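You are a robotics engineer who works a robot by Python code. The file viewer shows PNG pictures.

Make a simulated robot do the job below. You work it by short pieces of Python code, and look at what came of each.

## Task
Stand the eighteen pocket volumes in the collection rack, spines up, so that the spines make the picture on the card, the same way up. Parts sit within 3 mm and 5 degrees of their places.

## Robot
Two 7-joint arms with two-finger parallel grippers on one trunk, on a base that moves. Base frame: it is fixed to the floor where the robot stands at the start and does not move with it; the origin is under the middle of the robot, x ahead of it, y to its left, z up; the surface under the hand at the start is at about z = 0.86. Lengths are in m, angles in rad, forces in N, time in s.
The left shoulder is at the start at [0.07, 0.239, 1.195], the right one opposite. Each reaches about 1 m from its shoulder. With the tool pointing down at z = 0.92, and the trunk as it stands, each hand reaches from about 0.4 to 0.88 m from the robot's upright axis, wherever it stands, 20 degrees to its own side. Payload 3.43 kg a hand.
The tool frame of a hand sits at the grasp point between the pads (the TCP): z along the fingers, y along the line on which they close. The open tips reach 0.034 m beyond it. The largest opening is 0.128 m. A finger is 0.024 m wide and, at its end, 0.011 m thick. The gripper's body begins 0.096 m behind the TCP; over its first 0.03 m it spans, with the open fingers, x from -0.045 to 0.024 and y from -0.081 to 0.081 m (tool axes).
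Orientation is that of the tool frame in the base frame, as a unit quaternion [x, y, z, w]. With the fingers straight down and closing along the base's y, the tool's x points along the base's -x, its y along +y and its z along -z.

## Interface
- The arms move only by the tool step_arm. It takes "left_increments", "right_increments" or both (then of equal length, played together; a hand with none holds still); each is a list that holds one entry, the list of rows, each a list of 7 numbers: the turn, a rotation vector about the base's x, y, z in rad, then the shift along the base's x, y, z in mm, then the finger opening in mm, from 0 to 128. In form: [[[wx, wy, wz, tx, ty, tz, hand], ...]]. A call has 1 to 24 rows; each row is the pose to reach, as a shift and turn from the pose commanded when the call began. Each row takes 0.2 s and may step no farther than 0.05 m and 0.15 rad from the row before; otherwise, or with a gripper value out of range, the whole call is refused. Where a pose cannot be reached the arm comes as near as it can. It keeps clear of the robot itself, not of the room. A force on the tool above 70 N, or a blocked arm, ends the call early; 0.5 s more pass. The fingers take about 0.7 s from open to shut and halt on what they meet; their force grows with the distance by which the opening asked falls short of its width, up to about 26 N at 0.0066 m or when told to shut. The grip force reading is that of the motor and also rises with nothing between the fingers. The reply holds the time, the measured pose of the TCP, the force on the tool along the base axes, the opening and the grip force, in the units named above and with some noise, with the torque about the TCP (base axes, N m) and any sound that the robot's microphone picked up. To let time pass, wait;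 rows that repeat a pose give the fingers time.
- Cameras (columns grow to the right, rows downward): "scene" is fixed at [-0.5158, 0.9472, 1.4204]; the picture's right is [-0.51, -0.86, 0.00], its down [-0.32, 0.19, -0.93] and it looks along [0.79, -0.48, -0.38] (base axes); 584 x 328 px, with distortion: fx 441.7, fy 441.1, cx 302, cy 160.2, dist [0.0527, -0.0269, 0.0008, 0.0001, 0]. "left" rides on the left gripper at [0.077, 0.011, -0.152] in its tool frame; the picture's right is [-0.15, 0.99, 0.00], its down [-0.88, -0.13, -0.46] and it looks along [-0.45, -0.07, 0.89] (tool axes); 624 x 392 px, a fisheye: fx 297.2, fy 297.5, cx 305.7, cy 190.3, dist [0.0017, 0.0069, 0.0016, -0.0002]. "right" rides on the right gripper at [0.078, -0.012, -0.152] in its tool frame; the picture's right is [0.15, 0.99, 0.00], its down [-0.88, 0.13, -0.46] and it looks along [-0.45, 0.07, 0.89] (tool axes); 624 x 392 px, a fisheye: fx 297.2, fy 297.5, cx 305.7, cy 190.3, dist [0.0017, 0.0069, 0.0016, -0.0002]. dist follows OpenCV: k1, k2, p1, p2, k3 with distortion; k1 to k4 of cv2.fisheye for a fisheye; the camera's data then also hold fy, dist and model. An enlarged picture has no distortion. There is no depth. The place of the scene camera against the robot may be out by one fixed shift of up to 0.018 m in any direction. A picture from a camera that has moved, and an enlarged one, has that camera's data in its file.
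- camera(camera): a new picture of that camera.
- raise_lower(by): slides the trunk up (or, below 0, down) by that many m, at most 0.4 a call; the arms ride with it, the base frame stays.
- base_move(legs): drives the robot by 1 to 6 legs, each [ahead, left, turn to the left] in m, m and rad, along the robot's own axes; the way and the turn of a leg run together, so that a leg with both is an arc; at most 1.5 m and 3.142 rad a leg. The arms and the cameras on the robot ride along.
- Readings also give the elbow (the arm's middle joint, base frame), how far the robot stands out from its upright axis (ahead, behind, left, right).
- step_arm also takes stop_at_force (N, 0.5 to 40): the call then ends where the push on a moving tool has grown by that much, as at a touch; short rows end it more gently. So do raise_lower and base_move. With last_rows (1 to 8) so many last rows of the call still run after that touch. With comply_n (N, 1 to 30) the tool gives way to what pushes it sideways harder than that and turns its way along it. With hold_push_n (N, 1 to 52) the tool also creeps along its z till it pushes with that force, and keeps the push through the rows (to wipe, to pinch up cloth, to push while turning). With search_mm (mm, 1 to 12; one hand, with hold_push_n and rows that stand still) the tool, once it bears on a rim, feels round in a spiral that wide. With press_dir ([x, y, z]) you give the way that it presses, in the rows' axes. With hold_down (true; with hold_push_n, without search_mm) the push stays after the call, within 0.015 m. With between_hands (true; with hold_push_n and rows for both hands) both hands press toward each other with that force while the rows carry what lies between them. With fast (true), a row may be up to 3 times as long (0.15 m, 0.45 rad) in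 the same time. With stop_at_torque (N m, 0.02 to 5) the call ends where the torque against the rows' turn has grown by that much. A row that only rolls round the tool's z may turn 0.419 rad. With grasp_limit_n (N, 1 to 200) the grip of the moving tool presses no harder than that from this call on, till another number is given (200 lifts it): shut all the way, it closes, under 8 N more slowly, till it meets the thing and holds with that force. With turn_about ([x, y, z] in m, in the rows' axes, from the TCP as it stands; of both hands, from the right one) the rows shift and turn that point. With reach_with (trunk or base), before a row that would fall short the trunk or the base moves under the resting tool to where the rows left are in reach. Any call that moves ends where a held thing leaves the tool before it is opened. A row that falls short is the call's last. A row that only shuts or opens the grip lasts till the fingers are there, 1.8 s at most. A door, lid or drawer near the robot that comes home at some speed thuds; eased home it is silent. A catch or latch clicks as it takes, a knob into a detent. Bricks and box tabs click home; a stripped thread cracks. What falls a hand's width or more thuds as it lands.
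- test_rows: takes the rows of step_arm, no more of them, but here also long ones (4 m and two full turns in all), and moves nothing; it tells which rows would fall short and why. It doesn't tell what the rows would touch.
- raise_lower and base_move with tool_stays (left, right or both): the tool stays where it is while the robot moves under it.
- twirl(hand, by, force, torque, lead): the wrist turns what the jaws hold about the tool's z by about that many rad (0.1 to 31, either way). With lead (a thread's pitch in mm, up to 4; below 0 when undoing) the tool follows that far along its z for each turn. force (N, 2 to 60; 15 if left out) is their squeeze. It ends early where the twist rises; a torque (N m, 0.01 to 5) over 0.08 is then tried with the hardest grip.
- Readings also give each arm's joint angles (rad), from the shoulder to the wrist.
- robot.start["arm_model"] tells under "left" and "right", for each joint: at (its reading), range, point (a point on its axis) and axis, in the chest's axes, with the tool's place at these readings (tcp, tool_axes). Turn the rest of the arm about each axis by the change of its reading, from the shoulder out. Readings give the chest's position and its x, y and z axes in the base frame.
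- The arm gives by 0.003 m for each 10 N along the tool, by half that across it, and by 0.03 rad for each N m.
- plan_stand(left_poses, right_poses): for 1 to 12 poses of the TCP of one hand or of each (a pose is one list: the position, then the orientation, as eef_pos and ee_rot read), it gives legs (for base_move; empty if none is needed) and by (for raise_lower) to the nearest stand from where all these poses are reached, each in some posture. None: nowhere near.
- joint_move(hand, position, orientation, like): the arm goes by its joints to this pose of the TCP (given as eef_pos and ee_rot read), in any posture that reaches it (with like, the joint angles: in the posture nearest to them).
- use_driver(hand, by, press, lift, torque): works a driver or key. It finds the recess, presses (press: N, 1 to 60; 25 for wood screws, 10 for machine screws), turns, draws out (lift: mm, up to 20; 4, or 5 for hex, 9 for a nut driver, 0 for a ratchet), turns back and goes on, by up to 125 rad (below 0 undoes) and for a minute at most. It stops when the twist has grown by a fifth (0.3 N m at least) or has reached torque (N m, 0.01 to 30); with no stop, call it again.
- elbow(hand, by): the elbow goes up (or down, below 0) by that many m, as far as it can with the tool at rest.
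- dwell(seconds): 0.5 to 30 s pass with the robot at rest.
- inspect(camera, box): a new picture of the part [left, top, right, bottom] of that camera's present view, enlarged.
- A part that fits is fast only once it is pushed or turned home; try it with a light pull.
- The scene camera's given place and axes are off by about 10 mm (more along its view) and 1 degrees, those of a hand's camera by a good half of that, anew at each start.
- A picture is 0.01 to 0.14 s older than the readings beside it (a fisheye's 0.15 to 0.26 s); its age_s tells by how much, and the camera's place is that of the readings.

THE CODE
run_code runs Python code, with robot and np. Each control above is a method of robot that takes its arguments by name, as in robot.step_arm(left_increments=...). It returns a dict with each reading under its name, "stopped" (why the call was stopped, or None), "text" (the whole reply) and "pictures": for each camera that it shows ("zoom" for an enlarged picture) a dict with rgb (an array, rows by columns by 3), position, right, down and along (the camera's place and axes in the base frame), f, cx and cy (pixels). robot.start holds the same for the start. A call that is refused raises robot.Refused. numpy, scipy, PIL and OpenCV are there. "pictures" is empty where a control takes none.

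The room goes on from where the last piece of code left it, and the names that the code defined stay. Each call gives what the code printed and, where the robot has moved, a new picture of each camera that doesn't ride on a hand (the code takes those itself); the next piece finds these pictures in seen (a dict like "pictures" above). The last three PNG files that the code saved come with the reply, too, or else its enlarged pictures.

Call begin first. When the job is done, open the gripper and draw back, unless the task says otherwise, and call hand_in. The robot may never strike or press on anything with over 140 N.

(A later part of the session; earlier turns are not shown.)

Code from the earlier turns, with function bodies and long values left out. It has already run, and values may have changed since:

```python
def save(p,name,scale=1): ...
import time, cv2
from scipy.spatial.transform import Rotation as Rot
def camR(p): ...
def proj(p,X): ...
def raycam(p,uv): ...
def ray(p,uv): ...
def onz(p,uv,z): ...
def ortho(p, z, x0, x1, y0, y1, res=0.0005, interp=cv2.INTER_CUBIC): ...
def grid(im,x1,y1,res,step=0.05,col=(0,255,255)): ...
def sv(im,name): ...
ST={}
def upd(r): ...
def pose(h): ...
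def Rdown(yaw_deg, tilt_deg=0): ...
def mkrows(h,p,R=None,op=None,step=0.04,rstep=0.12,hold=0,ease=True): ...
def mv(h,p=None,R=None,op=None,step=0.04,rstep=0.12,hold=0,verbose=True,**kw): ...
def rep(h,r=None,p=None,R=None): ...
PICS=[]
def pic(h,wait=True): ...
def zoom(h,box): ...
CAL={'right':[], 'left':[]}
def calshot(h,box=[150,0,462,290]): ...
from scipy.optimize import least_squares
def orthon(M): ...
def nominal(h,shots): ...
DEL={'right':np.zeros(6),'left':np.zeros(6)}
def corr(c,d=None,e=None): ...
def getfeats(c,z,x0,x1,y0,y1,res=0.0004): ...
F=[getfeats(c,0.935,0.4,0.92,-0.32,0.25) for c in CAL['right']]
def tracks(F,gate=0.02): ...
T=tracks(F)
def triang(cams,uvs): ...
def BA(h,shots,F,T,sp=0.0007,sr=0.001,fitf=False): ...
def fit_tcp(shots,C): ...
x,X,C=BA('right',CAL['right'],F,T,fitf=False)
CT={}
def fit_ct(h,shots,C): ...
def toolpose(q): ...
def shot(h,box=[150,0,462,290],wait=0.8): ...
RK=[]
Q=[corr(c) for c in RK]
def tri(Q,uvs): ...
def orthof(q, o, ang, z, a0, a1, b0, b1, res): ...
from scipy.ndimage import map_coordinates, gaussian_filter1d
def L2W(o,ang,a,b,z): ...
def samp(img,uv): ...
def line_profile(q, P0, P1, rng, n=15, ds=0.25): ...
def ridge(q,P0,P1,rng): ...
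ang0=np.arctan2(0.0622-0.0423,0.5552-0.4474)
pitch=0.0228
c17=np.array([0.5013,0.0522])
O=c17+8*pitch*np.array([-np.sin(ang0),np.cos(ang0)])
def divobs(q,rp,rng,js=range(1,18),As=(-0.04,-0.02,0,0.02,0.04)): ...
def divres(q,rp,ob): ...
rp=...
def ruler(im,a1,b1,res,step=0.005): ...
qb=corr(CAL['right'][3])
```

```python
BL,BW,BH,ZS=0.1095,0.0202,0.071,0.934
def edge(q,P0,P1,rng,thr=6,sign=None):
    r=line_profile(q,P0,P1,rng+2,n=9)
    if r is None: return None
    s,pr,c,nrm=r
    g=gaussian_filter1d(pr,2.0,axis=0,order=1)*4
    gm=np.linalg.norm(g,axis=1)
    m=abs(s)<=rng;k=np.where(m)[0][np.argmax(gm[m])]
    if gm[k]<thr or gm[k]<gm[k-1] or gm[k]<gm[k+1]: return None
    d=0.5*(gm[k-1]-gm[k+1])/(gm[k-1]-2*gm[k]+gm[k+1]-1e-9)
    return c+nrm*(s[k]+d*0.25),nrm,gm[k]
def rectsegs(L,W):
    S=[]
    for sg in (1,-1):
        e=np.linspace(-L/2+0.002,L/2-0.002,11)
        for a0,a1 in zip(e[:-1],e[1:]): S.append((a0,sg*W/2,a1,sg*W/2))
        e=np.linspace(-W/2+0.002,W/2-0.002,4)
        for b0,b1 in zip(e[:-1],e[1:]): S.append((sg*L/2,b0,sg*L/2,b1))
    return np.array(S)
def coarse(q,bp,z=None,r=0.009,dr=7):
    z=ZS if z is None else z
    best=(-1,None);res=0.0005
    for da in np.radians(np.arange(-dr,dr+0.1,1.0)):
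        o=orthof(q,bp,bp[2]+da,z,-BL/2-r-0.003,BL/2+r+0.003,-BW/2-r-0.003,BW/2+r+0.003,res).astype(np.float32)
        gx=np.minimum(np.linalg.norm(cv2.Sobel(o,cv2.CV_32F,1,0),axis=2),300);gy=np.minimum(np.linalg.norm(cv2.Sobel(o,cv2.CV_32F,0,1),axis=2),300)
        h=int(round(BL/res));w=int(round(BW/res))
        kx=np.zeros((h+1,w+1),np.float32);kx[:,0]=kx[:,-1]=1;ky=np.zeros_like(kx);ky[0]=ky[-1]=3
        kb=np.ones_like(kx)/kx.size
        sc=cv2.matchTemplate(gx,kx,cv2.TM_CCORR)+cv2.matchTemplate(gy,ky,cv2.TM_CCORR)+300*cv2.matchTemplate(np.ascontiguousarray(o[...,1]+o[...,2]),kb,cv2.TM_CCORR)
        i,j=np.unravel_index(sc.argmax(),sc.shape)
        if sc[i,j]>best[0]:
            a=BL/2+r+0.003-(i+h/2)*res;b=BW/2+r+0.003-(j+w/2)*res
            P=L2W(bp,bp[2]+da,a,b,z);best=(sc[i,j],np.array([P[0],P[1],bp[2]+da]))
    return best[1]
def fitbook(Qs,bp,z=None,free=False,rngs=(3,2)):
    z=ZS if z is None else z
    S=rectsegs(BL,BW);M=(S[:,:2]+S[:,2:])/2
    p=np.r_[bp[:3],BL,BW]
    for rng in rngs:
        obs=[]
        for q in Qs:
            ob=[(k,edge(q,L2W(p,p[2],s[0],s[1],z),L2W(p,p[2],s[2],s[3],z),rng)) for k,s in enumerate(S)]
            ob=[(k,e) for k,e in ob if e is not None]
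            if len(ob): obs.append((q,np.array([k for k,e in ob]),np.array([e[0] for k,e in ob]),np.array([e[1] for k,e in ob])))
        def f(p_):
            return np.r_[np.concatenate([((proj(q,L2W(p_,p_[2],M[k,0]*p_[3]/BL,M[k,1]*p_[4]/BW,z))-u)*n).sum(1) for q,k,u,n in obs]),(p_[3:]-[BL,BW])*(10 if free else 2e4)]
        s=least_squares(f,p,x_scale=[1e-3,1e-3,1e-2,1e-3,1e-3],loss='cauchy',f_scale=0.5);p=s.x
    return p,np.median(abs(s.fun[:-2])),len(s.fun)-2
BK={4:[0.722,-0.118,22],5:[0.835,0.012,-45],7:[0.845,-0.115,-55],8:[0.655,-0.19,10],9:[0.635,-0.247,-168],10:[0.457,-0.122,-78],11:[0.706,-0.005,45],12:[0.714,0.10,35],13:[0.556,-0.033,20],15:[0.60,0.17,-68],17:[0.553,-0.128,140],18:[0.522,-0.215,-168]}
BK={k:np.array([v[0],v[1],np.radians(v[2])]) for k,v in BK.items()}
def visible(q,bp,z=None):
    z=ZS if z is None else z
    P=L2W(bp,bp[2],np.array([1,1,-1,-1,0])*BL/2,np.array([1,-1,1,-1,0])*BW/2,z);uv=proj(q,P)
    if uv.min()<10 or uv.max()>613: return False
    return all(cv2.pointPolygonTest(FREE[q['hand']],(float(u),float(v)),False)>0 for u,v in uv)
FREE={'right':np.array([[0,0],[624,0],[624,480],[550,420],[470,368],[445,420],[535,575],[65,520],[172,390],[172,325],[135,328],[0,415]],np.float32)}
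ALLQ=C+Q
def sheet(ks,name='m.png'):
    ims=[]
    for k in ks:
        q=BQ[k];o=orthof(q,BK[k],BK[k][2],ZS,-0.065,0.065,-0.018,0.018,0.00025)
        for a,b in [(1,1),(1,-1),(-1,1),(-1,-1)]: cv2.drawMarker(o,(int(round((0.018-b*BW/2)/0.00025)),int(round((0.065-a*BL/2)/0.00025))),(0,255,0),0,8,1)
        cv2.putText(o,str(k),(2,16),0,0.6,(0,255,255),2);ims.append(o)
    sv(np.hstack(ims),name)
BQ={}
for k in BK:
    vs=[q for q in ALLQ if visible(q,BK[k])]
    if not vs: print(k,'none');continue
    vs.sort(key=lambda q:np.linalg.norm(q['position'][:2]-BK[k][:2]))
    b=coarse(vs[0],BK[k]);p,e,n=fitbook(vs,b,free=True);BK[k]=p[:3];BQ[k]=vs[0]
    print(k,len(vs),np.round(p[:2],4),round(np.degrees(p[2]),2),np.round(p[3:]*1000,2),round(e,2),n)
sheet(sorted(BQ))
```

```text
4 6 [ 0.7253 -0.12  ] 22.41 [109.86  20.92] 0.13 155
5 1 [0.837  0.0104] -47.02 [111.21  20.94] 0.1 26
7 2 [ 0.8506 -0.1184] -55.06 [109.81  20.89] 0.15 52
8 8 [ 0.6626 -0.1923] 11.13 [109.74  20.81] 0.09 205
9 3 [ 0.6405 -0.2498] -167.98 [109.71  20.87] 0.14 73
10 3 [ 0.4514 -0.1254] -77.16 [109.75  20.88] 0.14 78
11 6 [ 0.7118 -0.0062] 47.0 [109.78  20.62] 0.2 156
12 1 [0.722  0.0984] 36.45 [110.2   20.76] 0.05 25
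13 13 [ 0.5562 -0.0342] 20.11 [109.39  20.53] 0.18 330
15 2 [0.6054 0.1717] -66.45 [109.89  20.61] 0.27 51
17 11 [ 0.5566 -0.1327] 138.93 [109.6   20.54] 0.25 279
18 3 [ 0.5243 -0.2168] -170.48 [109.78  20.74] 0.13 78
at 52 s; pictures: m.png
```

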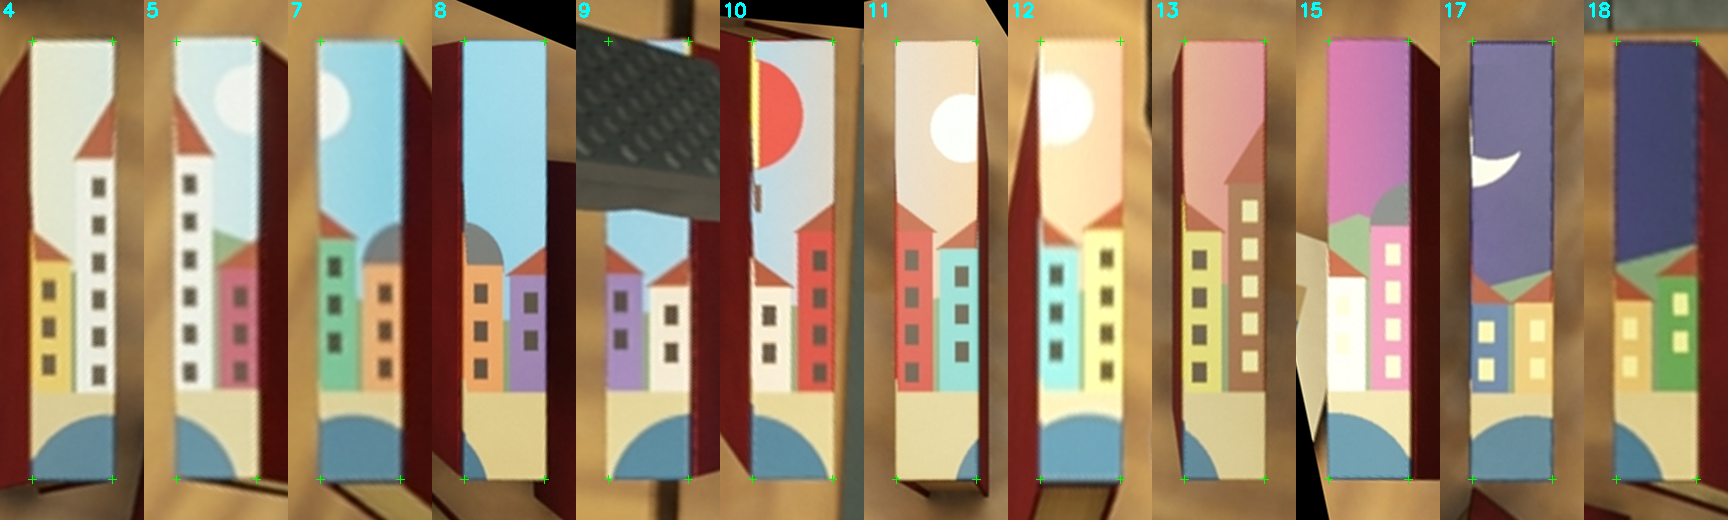

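```python
BL,BW=0.1097,0.0206
sc=robot.start['pictures']['scene']
print('card top right',tri([sc,corr(PICS[0])],[(309,108),(993/2,392/2)]))
print('stand top', tri([sc,corr(PICS[0])],[(237,65),(1112/2,748/2)]))
mv('right',[0.55,-0.15,1.10],Rdown(-60))
plan=[([0.50,0.56,1.12],0,0),([0.47,0.62,1.06],40,0),([0.46,0.62,1.08],90,0),([0.46,0.55,1.14],100,-15),([0.52,0.50,1.07],10,0),([0.46,0.54,1.07],-45,0)]
for p_,y_,t_ in plan:
    r=mv('left',p_,Rdown(y_,t_)); 
    if r['stopped']:break
    z=calshot('left'); print(ST['left_joint angles'],ST.get('left joints allow a turn about the tool\'s z of'),ST['left_elbow'])
ims=[c['rgb'] for c in CAL['left']]
sv(np.vstack([np.hstack(ims[:3]),np.hstack(ims[3:6])]),'m.png')
```

```text
card top right (array([0.73  , 0.1764, 1.0191]), array([0.9, 2.5]))
stand top (array([0.9255, 0.3489, 1.1577]), array([2.9, 6. ]))
right pos [ 0.5497 -0.1528  1.0997] err [-0.3 -2.8 -0.3] rerr [-0.11 -0.2   0.25] F [-0.5, -0.8, -0.5] op 128.0 gf 0.1 t 55.2
left pos [0.4995 0.5584 1.1177] err [-0.5 -1.6 -2.3] rerr [-0.11  0.    0.23] F [0.3, -0.1, -0.7] op 127.9 gf 0.1 t 57.7
[-0.351, 2.0, 0.384, 1.712, 1.97, -1.515, 0.288] [3.316, -3.142] [0.1654, 0.6245, 1.3654]
left pos [0.468  0.6197 1.062 ] err [-2.  -0.3  2. ] rerr [-0.04  0.11 -0.38] F [0.5, 0.5, 0.5] op 127.9 gf 0.0 t 60.1
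[-0.222, 1.85, 0.211, 1.703, 1.836, -1.517, 0.876] [3.84, -2.793] [0.1282, 0.6488, 1.3102]
left pos [0.4615 0.6204 1.0817] err [1.5 0.4 1.7] rerr [-0.08  0.41  0.  ] F [-0.5, 0.3, 0.6] op 127.9 gf 0.0 t 62.9
[-0.14, 1.899, 0.129, 1.7, 1.892, -1.515, 1.735] [4.712, -1.745] [0.1229, 0.6424, 1.3316]
left pos [0.4576 0.5486 1.1381] err [-2.4 -1.4 -1.9] rerr [ 0.36 -0.27 -0.22] F [0.5, 0.4, 1.3] op 127.9 gf 0.1 t 64.6
[-0.185, 2.157, 0.183, 1.93, 1.88, -1.489, 2.185] [5.236, -1.047] [0.1453, 0.5936, 1.4277]
left pos [0.5221 0.501  1.0722] err [2.1 1.  2.2] rerr [0.11 0.01 0.33] F [0.2, -0.1, -0.1] op 127.9 gf 0.0 t 68.6
[-0.525, 2.061, 0.461, 1.805, 1.957, -1.363, 0.609] [3.665, -2.793] [0.2005, 0.6096, 1.3662]
left pos [0.4589 0.5402 1.0696] err [-1.1  0.2 -0.4] rerr [-0.15 -0.06  0.33] F [-0.6, 0.8, 0.1] op 127.9 gf 0.0 t 71.6
[-0.34, 1.808, 0.459, 1.913, 1.815, -1.593, -0.339] [2.618, -3.84] [0.1343, 0.651, 1.293]
at 72 s; pictures: scene, m.png
```

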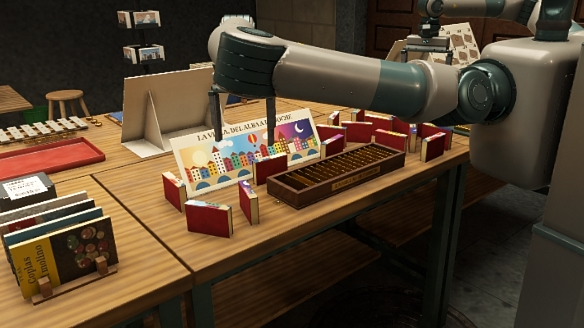

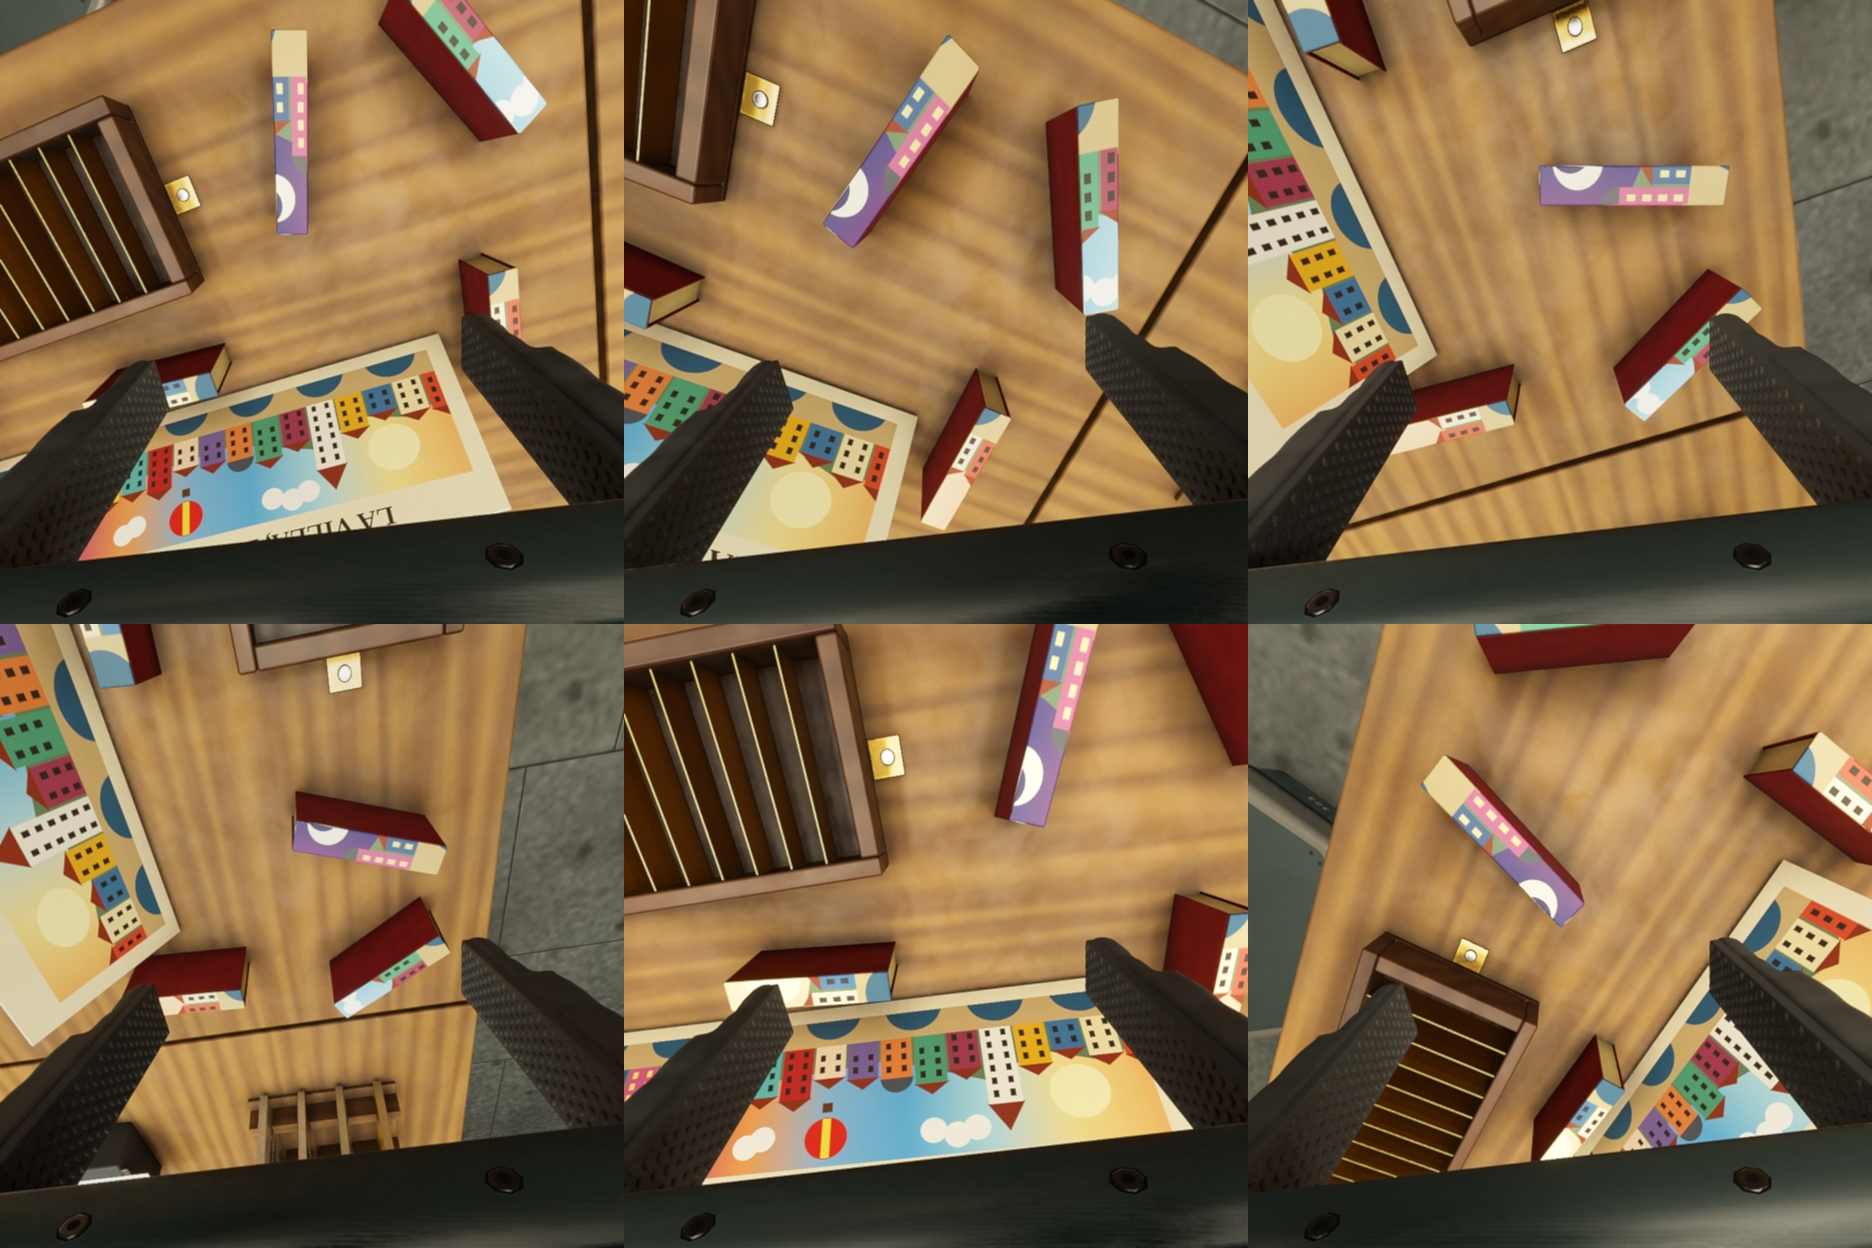

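```python
plan=[([0.44,0.52,1.07],-90,0),([0.46,0.48,1.13],-90,-12),([0.42,0.54,1.08],-135,0),([0.40,0.58,1.07],-180,0),([0.42,0.62,1.13],-170,-12),([0.44,0.58,1.03],-90,0),([0.44,0.38,1.05],-80,0),([0.46,0.27,1.05],-80,0)]
for p_,y_,t_ in plan:
    r=mv('left',p_,Rdown(y_,t_)); 
    if r['stopped']:break
    z=calshot('left'); print(ST['left_joint angles'],ST.get('left joints allow a turn about the tool\'s z of'),ST['left_elbow'])
ims=[c['rgb'] for c in CAL['left']][6:]
sv(cv2.resize(np.vstack([np.hstack(ims[:4]),np.hstack(ims[4:8])]),None,fx=0.7,fy=0.7,interpolation=cv2.INTER_AREA),'m.png')
nominal('left',CAL['left'])
FL=[getfeats(c,0.934,0.28,0.68,0.3,0.78) for c in CAL['left'][:12]]
TL=tracks(FL);print(len(TL),sum(len(t) for t in TL))
xl,XL,CL=BA('left',CAL['left'][:12],FL,TL)
e=xl[7:].reshape(-1,6);print(np.c_[np.degrees(e[:,:3]),e[:,3:]*1000])
print(np.percentile(XL[:,2],[5,25,50,75,95]))
```

```text
left pos [0.4415 0.5204 1.0703] err [1.5 0.4 0.3] rerr [ 0.    0.   -0.16] F [0.1, 0.8, 0.5] op 127.9 gf 0.0 t 74.2
[-0.332, 1.768, 0.504, 1.998, 1.806, -1.639, -1.054] [1.92, -4.538] [0.1316, 0.6553, 1.2808]
left pos [0.4594 0.4794 1.1313] err [-0.6 -0.6  1.3] rerr [ 0.15 -0.35 -0.21] F [0.3, 0.5, -0.3] op 127.9 gf 0.2 t 75.7
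[-0.37, 1.843, 0.616, 1.887, 2.068, -1.606, -1.093] [1.92, -4.712] [0.1417, 0.6485, 1.3096]
left pos [0.4207 0.5395 1.0787] err [ 0.7 -0.5 -1.3] rerr [ 0.19 -0.17 -0.08] F [0.2, 0.4, 0.4] op 127.9 gf 0.1 t 78.3
[-0.304, 1.653, 0.583, 2.007, 1.758, -1.784, -1.866] [1.047, -4.887] [0.1116, 0.6646, 1.2399]
left pos [0.4    0.5799 1.0694] err [ 0.  -0.1 -0.6] rerr [-0.69  0.11 -0.  ] F [0.1, 0.5, 0.0] op 127.9 gf 0.0 t 80.9
[-0.225, 1.503, 0.607, 1.969, 1.669, -1.946, -2.749] [0.175, -5.76] [0.0971, 0.664, 1.1786]
left pos [0.4208 0.6194 1.1307] err [ 0.8 -0.6  0.7] rerr [ 0.13 -0.24 -0.2 ] F [0.1, 0.2, -0.4] op 127.9 gf 0.0 t 82.8
[-0.344, 1.798, 0.567, 1.628, 1.869, -1.958, -2.77] [0.175, -6.283] [0.1349, 0.6543, 1.2893]
left pos [0.4383 0.5789 1.0295] err [-1.7 -1.1 -0.5] rerr [-0.24  0.41  0.16] F [-0.7, 0.6, 0.0] op 127.9 gf 0.1 t 86.8
[-0.246, 1.653, 0.375, 1.895, 1.691, -1.669, -1.211] [1.745, -4.189] [0.1106, 0.6657, 1.2344]
left pos [0.4378 0.3773 1.0486] err [-2.2 -2.7 -1.4] rerr [-0.06 -0.25 -0.02] F [1.3, 0.0, 0.0] op 127.9 gf 0.1 t 89.9
[-0.497, 2.077, 0.51, 2.244, 1.89, -1.262, -0.524] [2.443, -3.84] [0.2035, 0.6054, 1.3797]
left pos [0.4636 0.2728 1.0491] err [ 3.6  2.8 -0.9] rerr [0.47 0.2  0.3 ] F [-0.7, -0.2, 0.3] op 127.9 gf 0.1 t 91.7
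[-0.663, 2.372, 0.661, 2.236, 1.979, -1.087, -0.318] [2.793, -3.491] [0.286, 0.5218, 1.4318]
[ 0.0773  0.0109 -0.1526] [0.0015 0.0011 0.001 ]
[[-0.1462  0.9893 -0.0002]
 [-0.8809 -0.1303 -0.4551]
 [-0.4502 -0.0664  0.8904]]
250 1127
median px 0.10087757399883858 delta [-0.3074  0.1808  0.1687] [0.5852 5.57   6.1543] -3.928574156696144e-21
[[ 0.0589  0.0674  0.0051 -1.0104 -0.078  -0.4458]
 [-0.0116  0.0056  0.0283 -0.613   0.2933 -0.9431]
 [ 0.007   0.028   0.0629 -0.72    0.3234 -0.3334]
 [ 0.0259 -0.0095 -0.0222  0.3581  0.9669 -0.3052]
 [-0.0198 -0.0434 -0.0334  0.7892 -0.4977  0.8274]
 [-0.0349 -0.0042 -0.0344  0.0394 -0.4707  0.1003]
 [ 0.0053 -0.0285  0.0751  0.7405  0.0133  0.931 ]
 [-0.0214  0.015  -0.0063 -0.6907  0.1892  0.5566]
 [-0.0188 -0.0037 -0.0592 -0.0196 -0.9018 -0.9455]
 [ 0.0122 -0.0195  0.0159  0.5556  0.1947 -0.1968]
 [ 0.0047 -0.0313  0.0037  1.0325 -0.005   0.4641]
 [-0.0069  0.0312 -0.0434 -0.4616 -0.0275  0.2905]]
[0.9035 0.9118 0.9278 0.9362 0.9367]
at 92 s; pictures: scene, m.png
```

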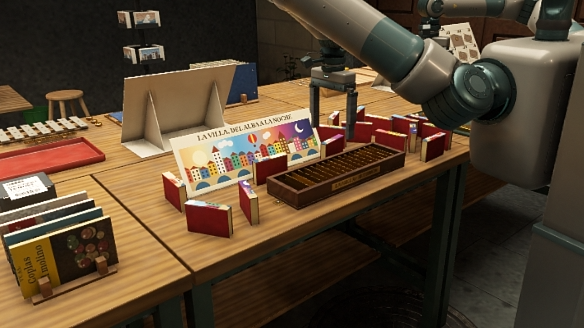

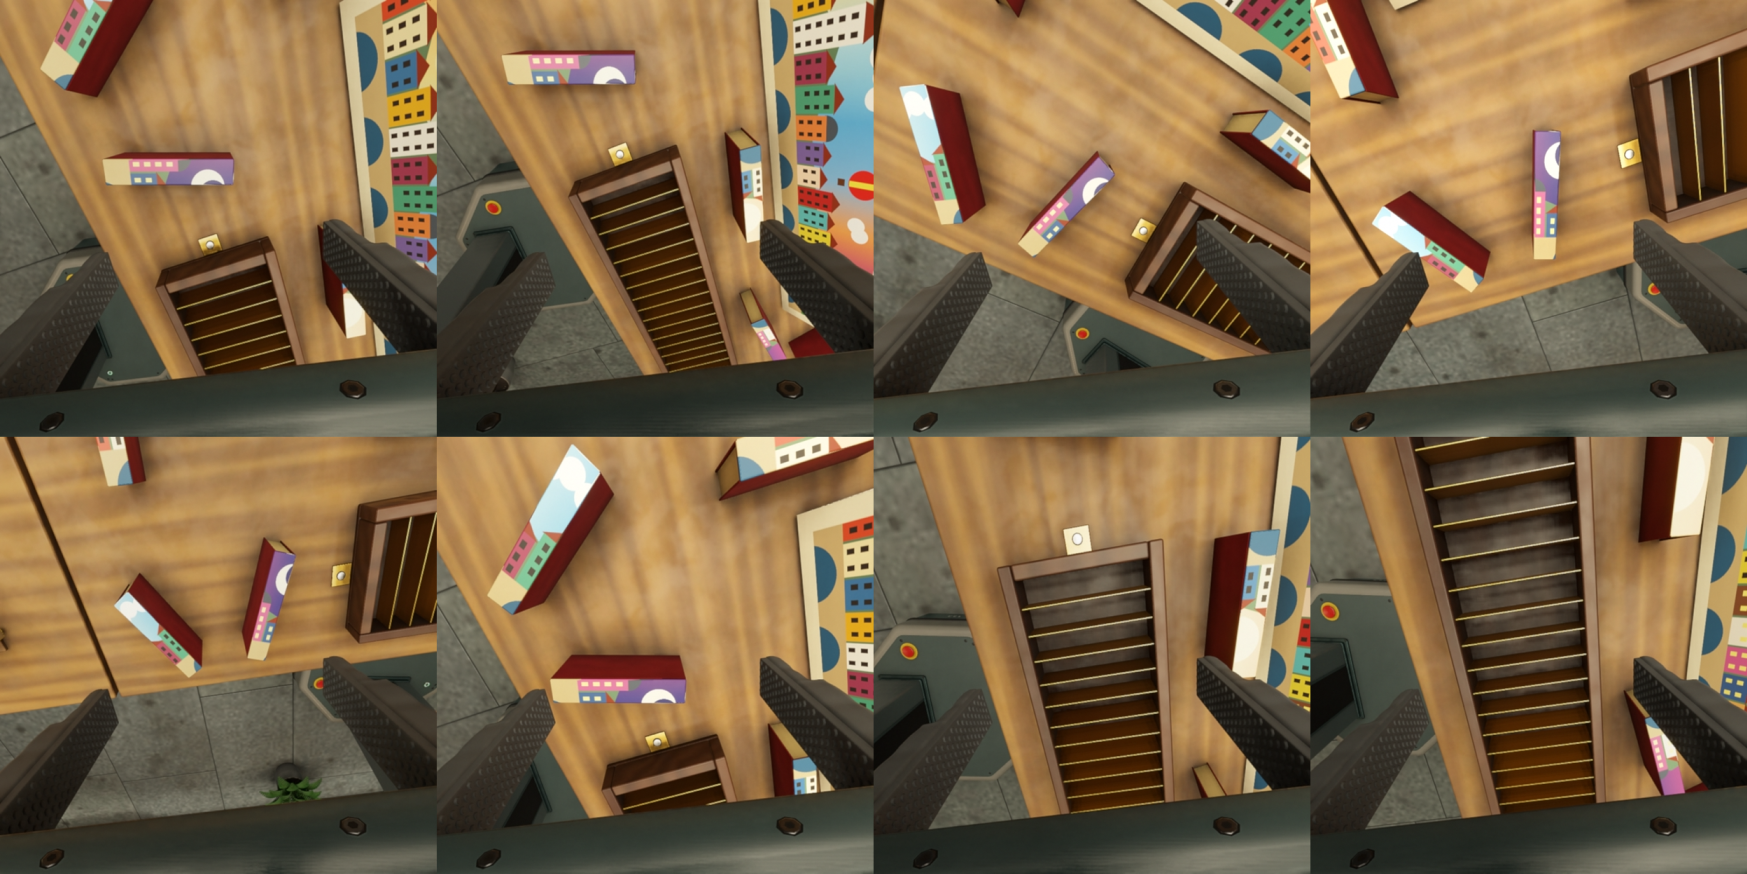

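```python
DEL['left']=xl[:6].copy();fit_ct('left',CAL['left'][:12],CL)
def toolcam(c):
    t,Rct=CT[c['hand']];q=dict(c);q['position']=t;q['right'],q['down'],q['along']=Rct.T;return q
ims=[];FZ={}
for h in('right','left'):
    full=toolcam(pic(h,wait=False))
    for sg in(-1,1):
        uv=proj(full,[0,sg*0.064,0.034]);z=zoom(h,[uv[0]-40,uv[1]-40,uv[0]+40,uv[1]+40]);FZ[h,sg]=z
        q=toolcam(z);im=z['rgb'].copy();im=(255*(im/255.)**0.7).astype(np.uint8)
        for xx in(-0.012,0.012):
            for zz in (0.034,0.014):
                u=proj(q,[xx,sg*z['op']/2,zz]);cv2.drawMarker(im,(int(round(u[0])),int(round(u[1]))),(0,255,0),0,12,1);print(h,sg,xx,zz,u.round(1),z['f'])
        ims.append(im)
sv(np.vstack([np.hstack(ims[:2]),np.hstack(ims[2:])]),'m.png')
```

```text
[  69.4398   10.6348 -149.4537   -1.4465   -0.4432]
right -1 -0.012 0.034 [338.5 441.3] 2021.2
right -1 -0.012 0.014 [277.1 527.9] 2021.2
right -1 0.012 0.034 [338.6 212.7] 2021.2
right -1 0.012 0.014 [273.4 281.4] 2021.2
right 1 -0.012 0.034 [265.5 426.5] 2066.1
right 1 -0.012 0.014 [320.8 526.5] 2066.1
right 1 0.012 0.034 [333.8 210.9] 2066.1
right 1 0.012 0.014 [399. 296.] 2066.1
left -1 -0.012 0.034 [374.3 434.7] 2033.0
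left -1 -0.012 0.014 [316.2 531.9] 2033.0
left -1 0.012 0.034 [302.1 212. ] 2033.0
left -1 0.012 0.014 [233.2 292.8] 2033.0
left 1 -0.012 0.034 [292.9 449.7] 1986.7
left 1 -0.012 0.014 [358.  531.9] 1986.7
left 1 0.012 0.034 [293.1 212.4] 1986.7
left 1 0.012 0.014 [362.5 274.8] 1986.7
at 92 s; pictures: m.png
```

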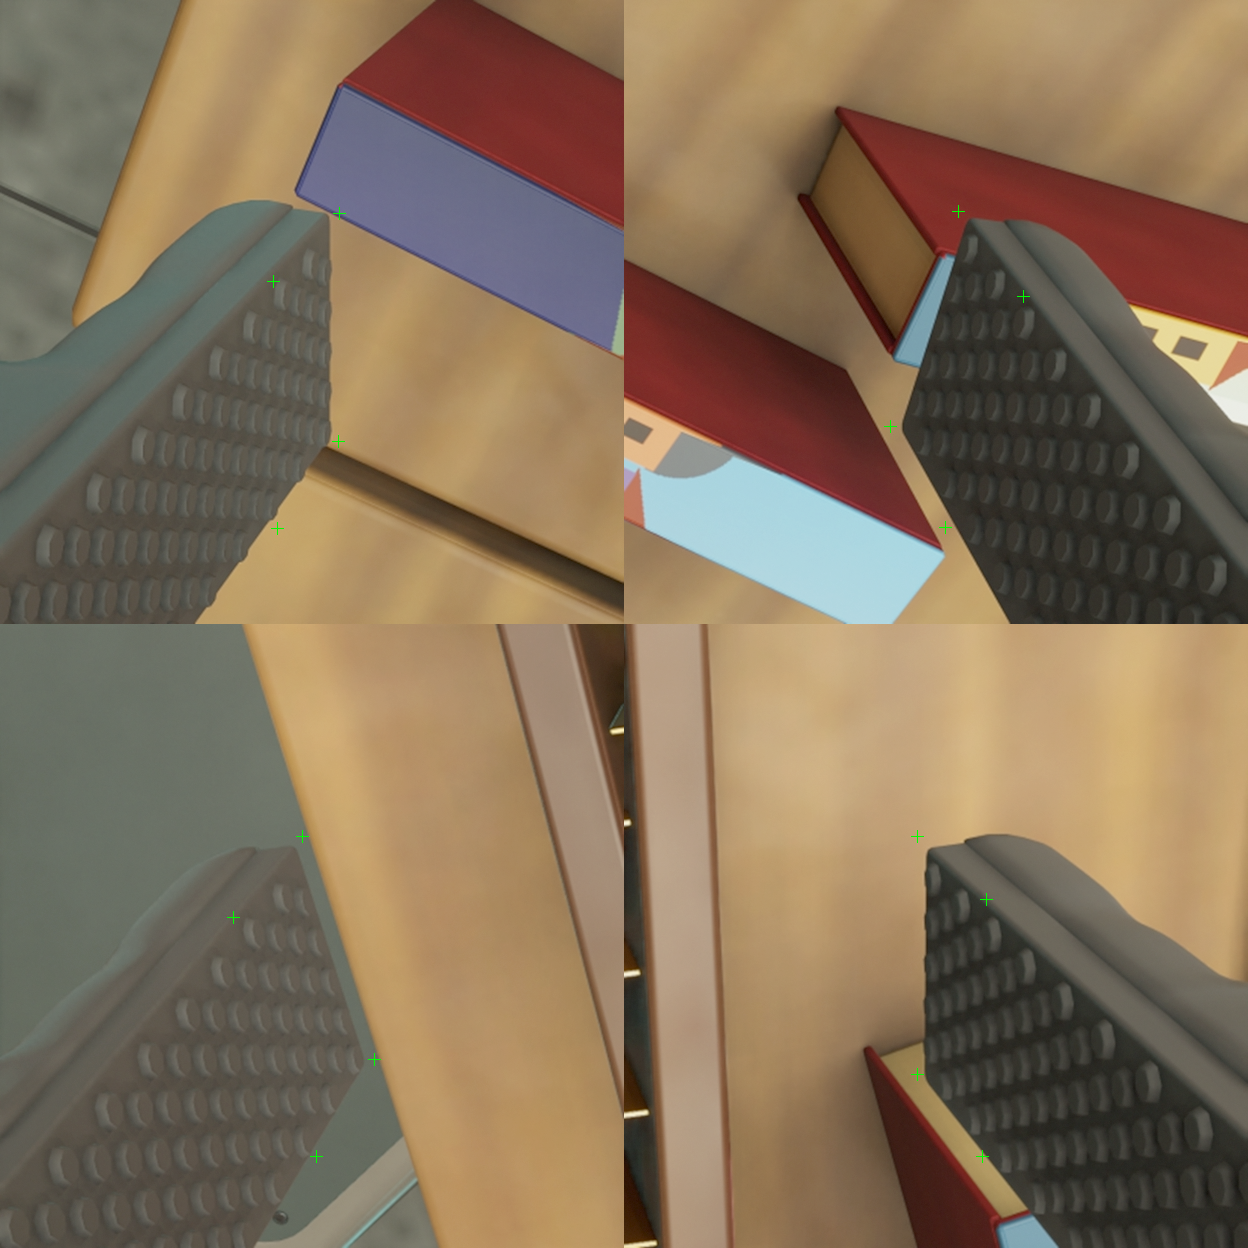

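```python
FREE['left']=np.array([[0,0],[624,0],[624,390],[540,340],[480,308],[456,314],[456,372],[535,500],[90,550],[173,410],[160,355],[130,360],[0,470]],np.float32)
mv('left',[0.55,0.40,1.17],Rdown(-80))
mv('left',[0.70,0.40,1.17],Rdown(-80))
print(ST['left_joint angles'],ST['left_elbow'])
A1=shot('left',[0,0,624,392]);A2=shot('left',[200,0,560,300],wait=0)
mv('left',[0.71,0.28,1.20],Rdown(-80))
A3=shot('left',[0,0,624,392]);A4=shot('left',[200,0,560,300],wait=0)
sv(np.vstack([np.hstack([A1['rgb'],A2['rgb']]),np.hstack([A3['rgb'],A4['rgb']])]),'m.png')
```

```text
left pos [0.5516 0.402  1.1728] err [1.6 2.  2.8] rerr [ 0.16  0.01 -0.18] F [-0.7, -0.2, -1.0] op 127.9 gf 0.1 t 94.3
left pos [0.696  0.3991 1.1694] err [-4.  -0.9 -0.6] rerr [-0.24 -0.1  -0.18] F [0.1, 0.1, -0.7] op 127.9 gf 0.0 t 95.9
[-0.86, 2.52, 0.75, 1.171, 2.222, -1.497, -1.11] [0.357, 0.4725, 1.412]
left pos [0.7067 0.2987 1.196 ] err [-3.3 18.7 -4. ] rerr [ 0.18 -0.15  0.23] F [-0.1, 0.1, 0.2] op 127.9 gf 0.0 t 98.2
at 99 s; pictures: scene, m.png
```

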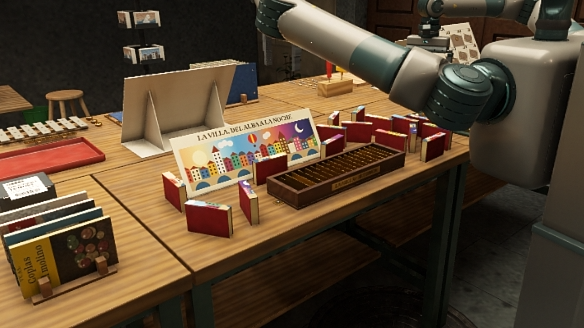

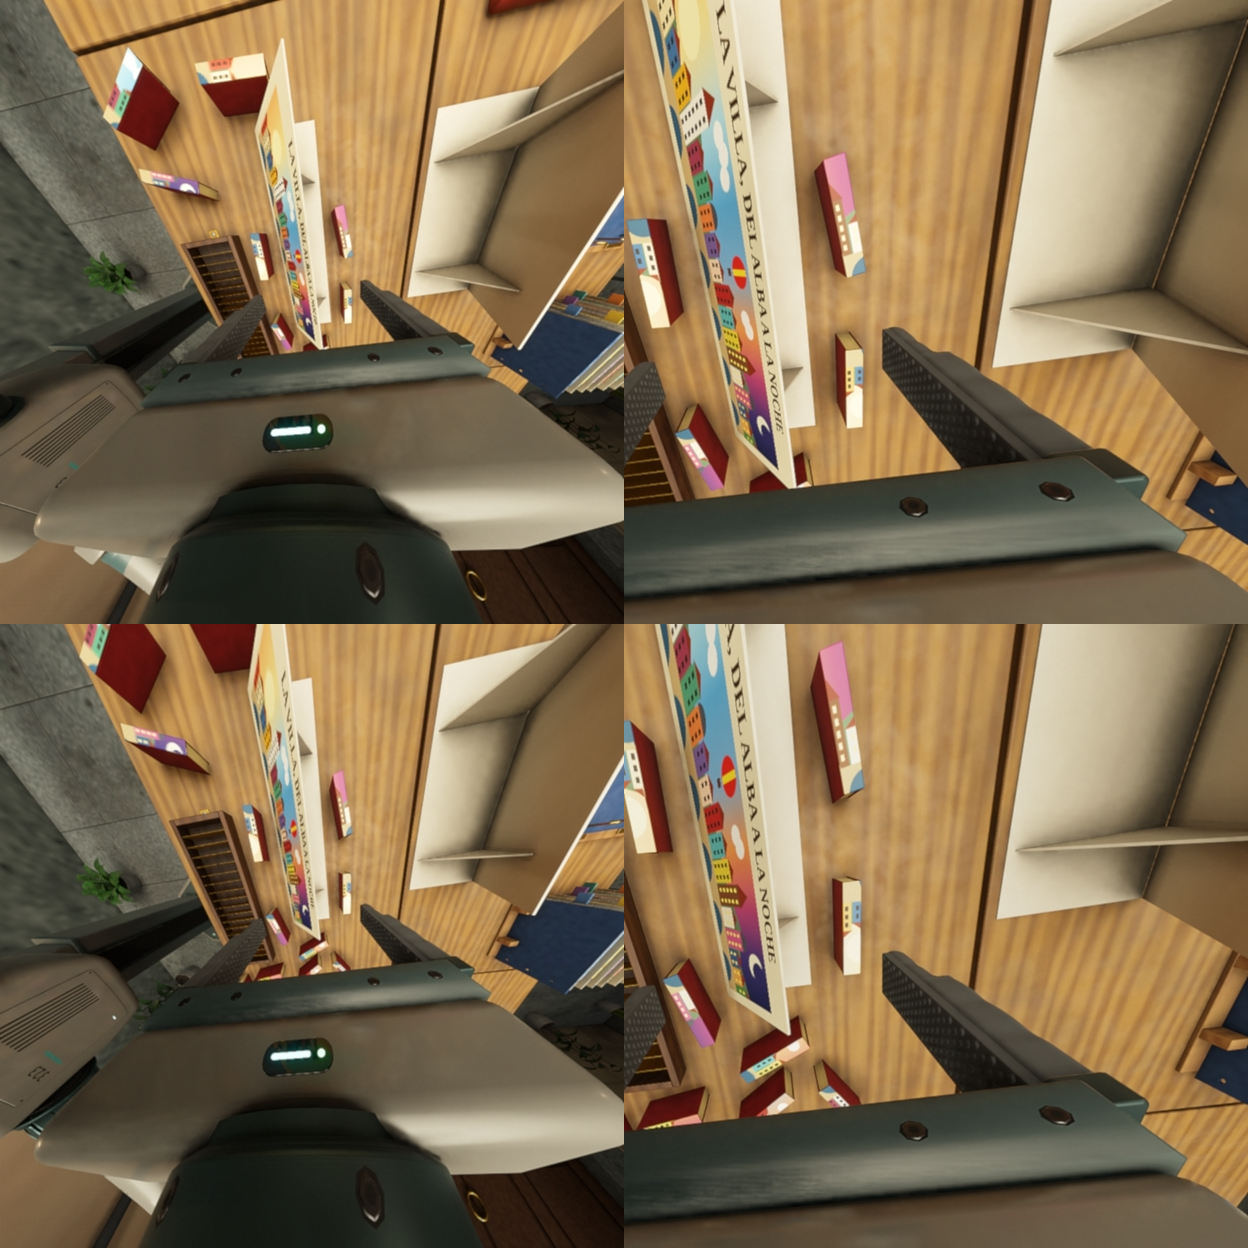

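```python
qa=[corr(A1),corr(A3)]
print('stand top',tri(qa,[(520,348),(534,290)]),tri(qa+[sc],[(520,348),(534,290),(237,65)]))
print('stand base',tri(qa,[(408,297),(410,265)]))
print('strut top',tri(qa,[(520,290),(535,230)]))
print('card TR',tri(qa+[corr(PICS[0])],[(320,347),(318,314),(993/2,392/2)]))
print('card TL',tri([qa[0],sc],[(283,38),(170,138)]))
print('card BL',onz(CL[1],[(917-624,416)],0.865),'card BR',onz(corr(PICS[0]),[(914/2,202/2)],0.863),'rear',onz(corr(PICS[0]),[(890/2,351/2)],0.863))
ZSH={'right':0.934,'left':0.9365}
q2=corr(A2);q4=corr(A4)
def guess(q,bot,sky,z):
    P=onz(q,[bot,sky],z);d=P[1]-P[0];return np.r_[P.mean(0)[:2],np.arctan2(d[1],d[0])]
ZS=ZSH['left']
BK[14]=guess(q4,(854-624,788-624),(831-624,645-624),ZS);BK[3]=guess(q4,(851-624,879-624),(853-624,973-624),ZS)
BK[16]=guess(CL[0],(290,30),(293,234),ZS);BK[6]=guess(CL[1],(1098-624,102),(1101-624,312),ZS);BK[1]=guess(CL[1],(998-624,412),(934-624,525),ZS);BK[2]=guess(CL[4],(890-624,987-624),(728-624,995-624),ZS)
LQ=CL+[corr(c) for c in CAL['left'][12:]]
for k in (1,2,3,6,14,16):
    vs=[q for q in LQ if visible(q,BK[k])] if k not in(3,14) else [q2,q4]
    if k==2: vs=[CL[4],CL[5],CL[7]]
    vs.sort(key=lambda q:np.linalg.norm(q['position'][:2]-BK[k][:2]))
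    b=coarse(vs[0],BK[k],r=0.004,dr=3);p,e,n=fitbook(vs,b,free=True);BK[k]=p[:3];BQ[k]=vs[0]
    print(k,len(vs),np.round(p[:2],4),round(np.degrees(p[2]),2),np.round(p[3:]*1000,2),round(e,2),n)
sheet([1,2,3,6,14,16])
```

```text
stand top (array([1.0679, 0.3027, 1.1227]), array([0.6, 0.7])) (array([1.0616, 0.3   , 1.1244]), array([4.2, 3.4, 2.5]))
stand base (array([1.0184, 0.2985, 0.8736]), array([0.2, 0.2]))
strut top (array([1.0854, 0.3898, 1.0634]), array([0.2, 0.3]))
card TR (array([0.7306, 0.1902, 1.0064]), array([2.2, 1.5, 5.5]))
card TL (array([0.6572, 0.6699, 1.02  ]), array([5. , 1.1]))
card BL [[0.5692 0.6649 0.865 ]] card BR [[0.6516 0.1745 0.863 ]] rear [[0.7769 0.1935 0.863 ]]
Traceback (most recent call last):
  File "code20", line 21, in <module>
    b=coarse(vs[0],BK[k],r=0.004,dr=3);p,e,n=fitbook(vs,b,free=True);BK[k]=p[:3];BQ[k]=vs[0]
             ~~^^^
IndexError: list index out of range
at 99 s; pictures: none, as the robot has not moved
```

```python
for k in (1,2,3,6,14,16):
    vs=[q for q in LQ if visible(q,BK[k])] if k not in(3,14) else [q2,q4]
    if k==2: vs=[CL[4],CL[5],CL[7]]
    if k==1: vs=[CL[1],CL[2]]
    if k not in(1,2): vs.sort(key=lambda q:np.linalg.norm(q['position'][:2]-BK[k][:2]))
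    b=coarse(vs[0],BK[k],r=0.004,dr=3);p,e,n=fitbook(vs,b,free=True);BK[k]=p[:3];BQ[k]=vs[0]
    print(k,len(vs),np.round(p[:2],4),round(np.degrees(p[2]),2),np.round(p[3:]*1000,2),round(e,2),n)
sheet([1,2,3,6,14,16])
RP={'right':rp.copy()}
# centre along the slot: +0.9 mm from the rectified views
RP['right'][:2]+=0.0009*np.array([np.cos(rp[2]),np.sin(rp[2])])
rl=RP['right'].copy();rl[4]+=0.0025
Ql=[CL[4],LQ[12],LQ[13],CL[0]]
for rng in (8,4,3):
    obs=[divobs(q,rl,rng) for q in Ql]
    r0=rl.copy()
    s=least_squares(lambda p:np.r_[np.concatenate([divres(q,p,ob) for q,ob in zip(Ql,obs)]),1e3*((p[0]-r0[0])*np.cos(ang0)+(p[1]-r0[1])*np.sin(ang0))],rl,x_scale=1e-3,loss='soft_l1',f_scale=0.5);rl=s.x
    print(rl*1000,np.degrees(rl[2]),[len(o) for o in obs],[np.round([divres(q,rl,ob).mean(),divres(q,rl,ob).std()],2) for q,ob in zip(Ql,obs)])
RP['left']=rl
sv(np.hstack([ruler(orthof(Ql[i],rl,rl[2],rl[4],-0.075,0.075,0.135,0.225,0.00015),0.075,0.225,0.00015) for i in (0,1)]),'o.png')
def slotxy(h,i): r=RP[h];return L2W(r,r[2],0,(9.5-i)*r[3],0)[:2]
def P7(xy,z,yaw): return [float(v) for v in list(xy)+[z]+list(Rdown(yaw).as_quat())]
for k in sorted(BK):
    out=[]
    for h in('left','right'):
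        ya=np.degrees(BK[k][2])-90
        try:
            r=robot.plan_stand(**{h+'_poses':[P7(BK[k][:2],0.946,ya),P7(BK[k][:2],1.06,ya),P7(slotxy(h,k),0.95,-79.7),P7(slotxy(h,k),1.06,-79.7)]})
            out.append((h,r.get('legs'),r.get('by')))
        except Exception as e: out.append((h,str(e)))
    print(k,out)
```

```text
1 2 [0.5595 0.7   ] 6.64 [108.45  20.54] 0.19 48
2 3 [0.5651 0.4182] -84.46 [108.61  20.71] 0.18 70
3 2 [0.8058 0.2873] -81.7 [109.21  20.88] 0.4 52
6 5 [0.3757 0.6725] 41.28 [108.83  20.73] 0.13 124
14 2 [0.7713 0.4762] 109.05 [108.18  20.53] 0.39 52
16 10 [0.4063 0.5602] -8.61 [108.71  20.2 ] 0.27 254
[468.2744 235.7286 177.162   23.5049 905.364 ] 10.150634291455384 [23, 54, 71, 19] [array([0.68, 0.2 ]), array([-0.3,  0.2]), array([0.03, 0.05]), array([-0.04,  0.14])]
[468.2759 235.7184 177.2113  23.5067 905.3285] 10.153461884403143 [25, 54, 71, 20] [array([0.68, 0.21]), array([-0.32,  0.21]), array([0.03, 0.05]), array([-0.05,  0.15])]
[468.2759 235.718  177.2102  23.5068 905.3276] 10.153393879978738 [25, 54, 71, 20] [array([0.68, 0.21]), array([-0.31,  0.2 ]), array([0.03, 0.05]), array([-0.05,  0.15])]
1 [('left', [[0.075, 0.075, 0.0]], 0.0), ('right', [[0.15, 0.3, 0.0], [0.0, 0.0, 0.524]], 0.0)]
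2 [('left', [], 0.0), ('right', [[0.075, 0.225, 0.0]], 0.0)]
3 [('left', [[0.15, -0.075, 0.0]], 0.0), ('right', [[0.15, 0.225, 0.0], [0.0, 0.0, 0.262]], 0.0)]
4 [('left', [[0.075, -0.075, 0.0], [0.0, 0.0, -0.262]], 0.0), ('right', [[0.075, 0.075, 0.0]], 0.0)]
5 [('left', [[0.15, -0.15, 0.0]], 0.0), ('right', [[0.15, 0.0, 0.0], [0.0, 0.0, 0.262]], 0.0)]
6 [('left', [], 0.0), ('right', [[0.075, 0.3, 0.0], [0.0, 0.0, 0.262]], 0.0)]
7 [('left', [[0.15, -0.225, 0.0], [0.0, 0.0, -0.262]], 0.0), ('right', [[0.15, 0.0, 0.0], [0.0, 0.0, 0.262]], 0.0)]
8 [('left', [[0.075, -0.15, 0.0]], 0.0), ('right', [[0.0, 0.075, 0.0]], 0.0)]
9 [('left', [[0.075, -0.225, 0.0]], 0.0), ('right', [[0.075, 0.0, 0.0]], 0.0)]
10 [('left', [], 0.1), ('right', [], 0.0)]
11 [('left', [[0.075, -0.075, 0.0]], 0.0), ('right', [[0.075, 0.0, 0.0]], 0.0)]
12 [('left', [[0.075, 0.0, 0.0]], 0.0), ('right', [[0.15, 0.0, 0.0]], 0.0)]
13 [('left', [], 0.0), ('right', [], 0.0)]
14 [('left', [[0.15, 0.075, 0.0]], 0.0), ('right', [[0.0, 0.525, 0.0], [0.0, 0.0, 0.524]], 0.0)]
15 [('left', [], 0.0), ('right', [[0.075, 0.075, 0.0]], 0.0)]
16 [('left', [], 0.0), ('right', [[0.0, 0.3, 0.0]], 0.0)]
17 [('left', [[0.0, -0.075, 0.0]], 0.0), ('right', [], 0.0)]
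18 [('left', [[0.15, 0.0, 0.0]], 0.0), ('right', [], 0.0)]
at 99 s; pictures: scene, m.png, o.png
```

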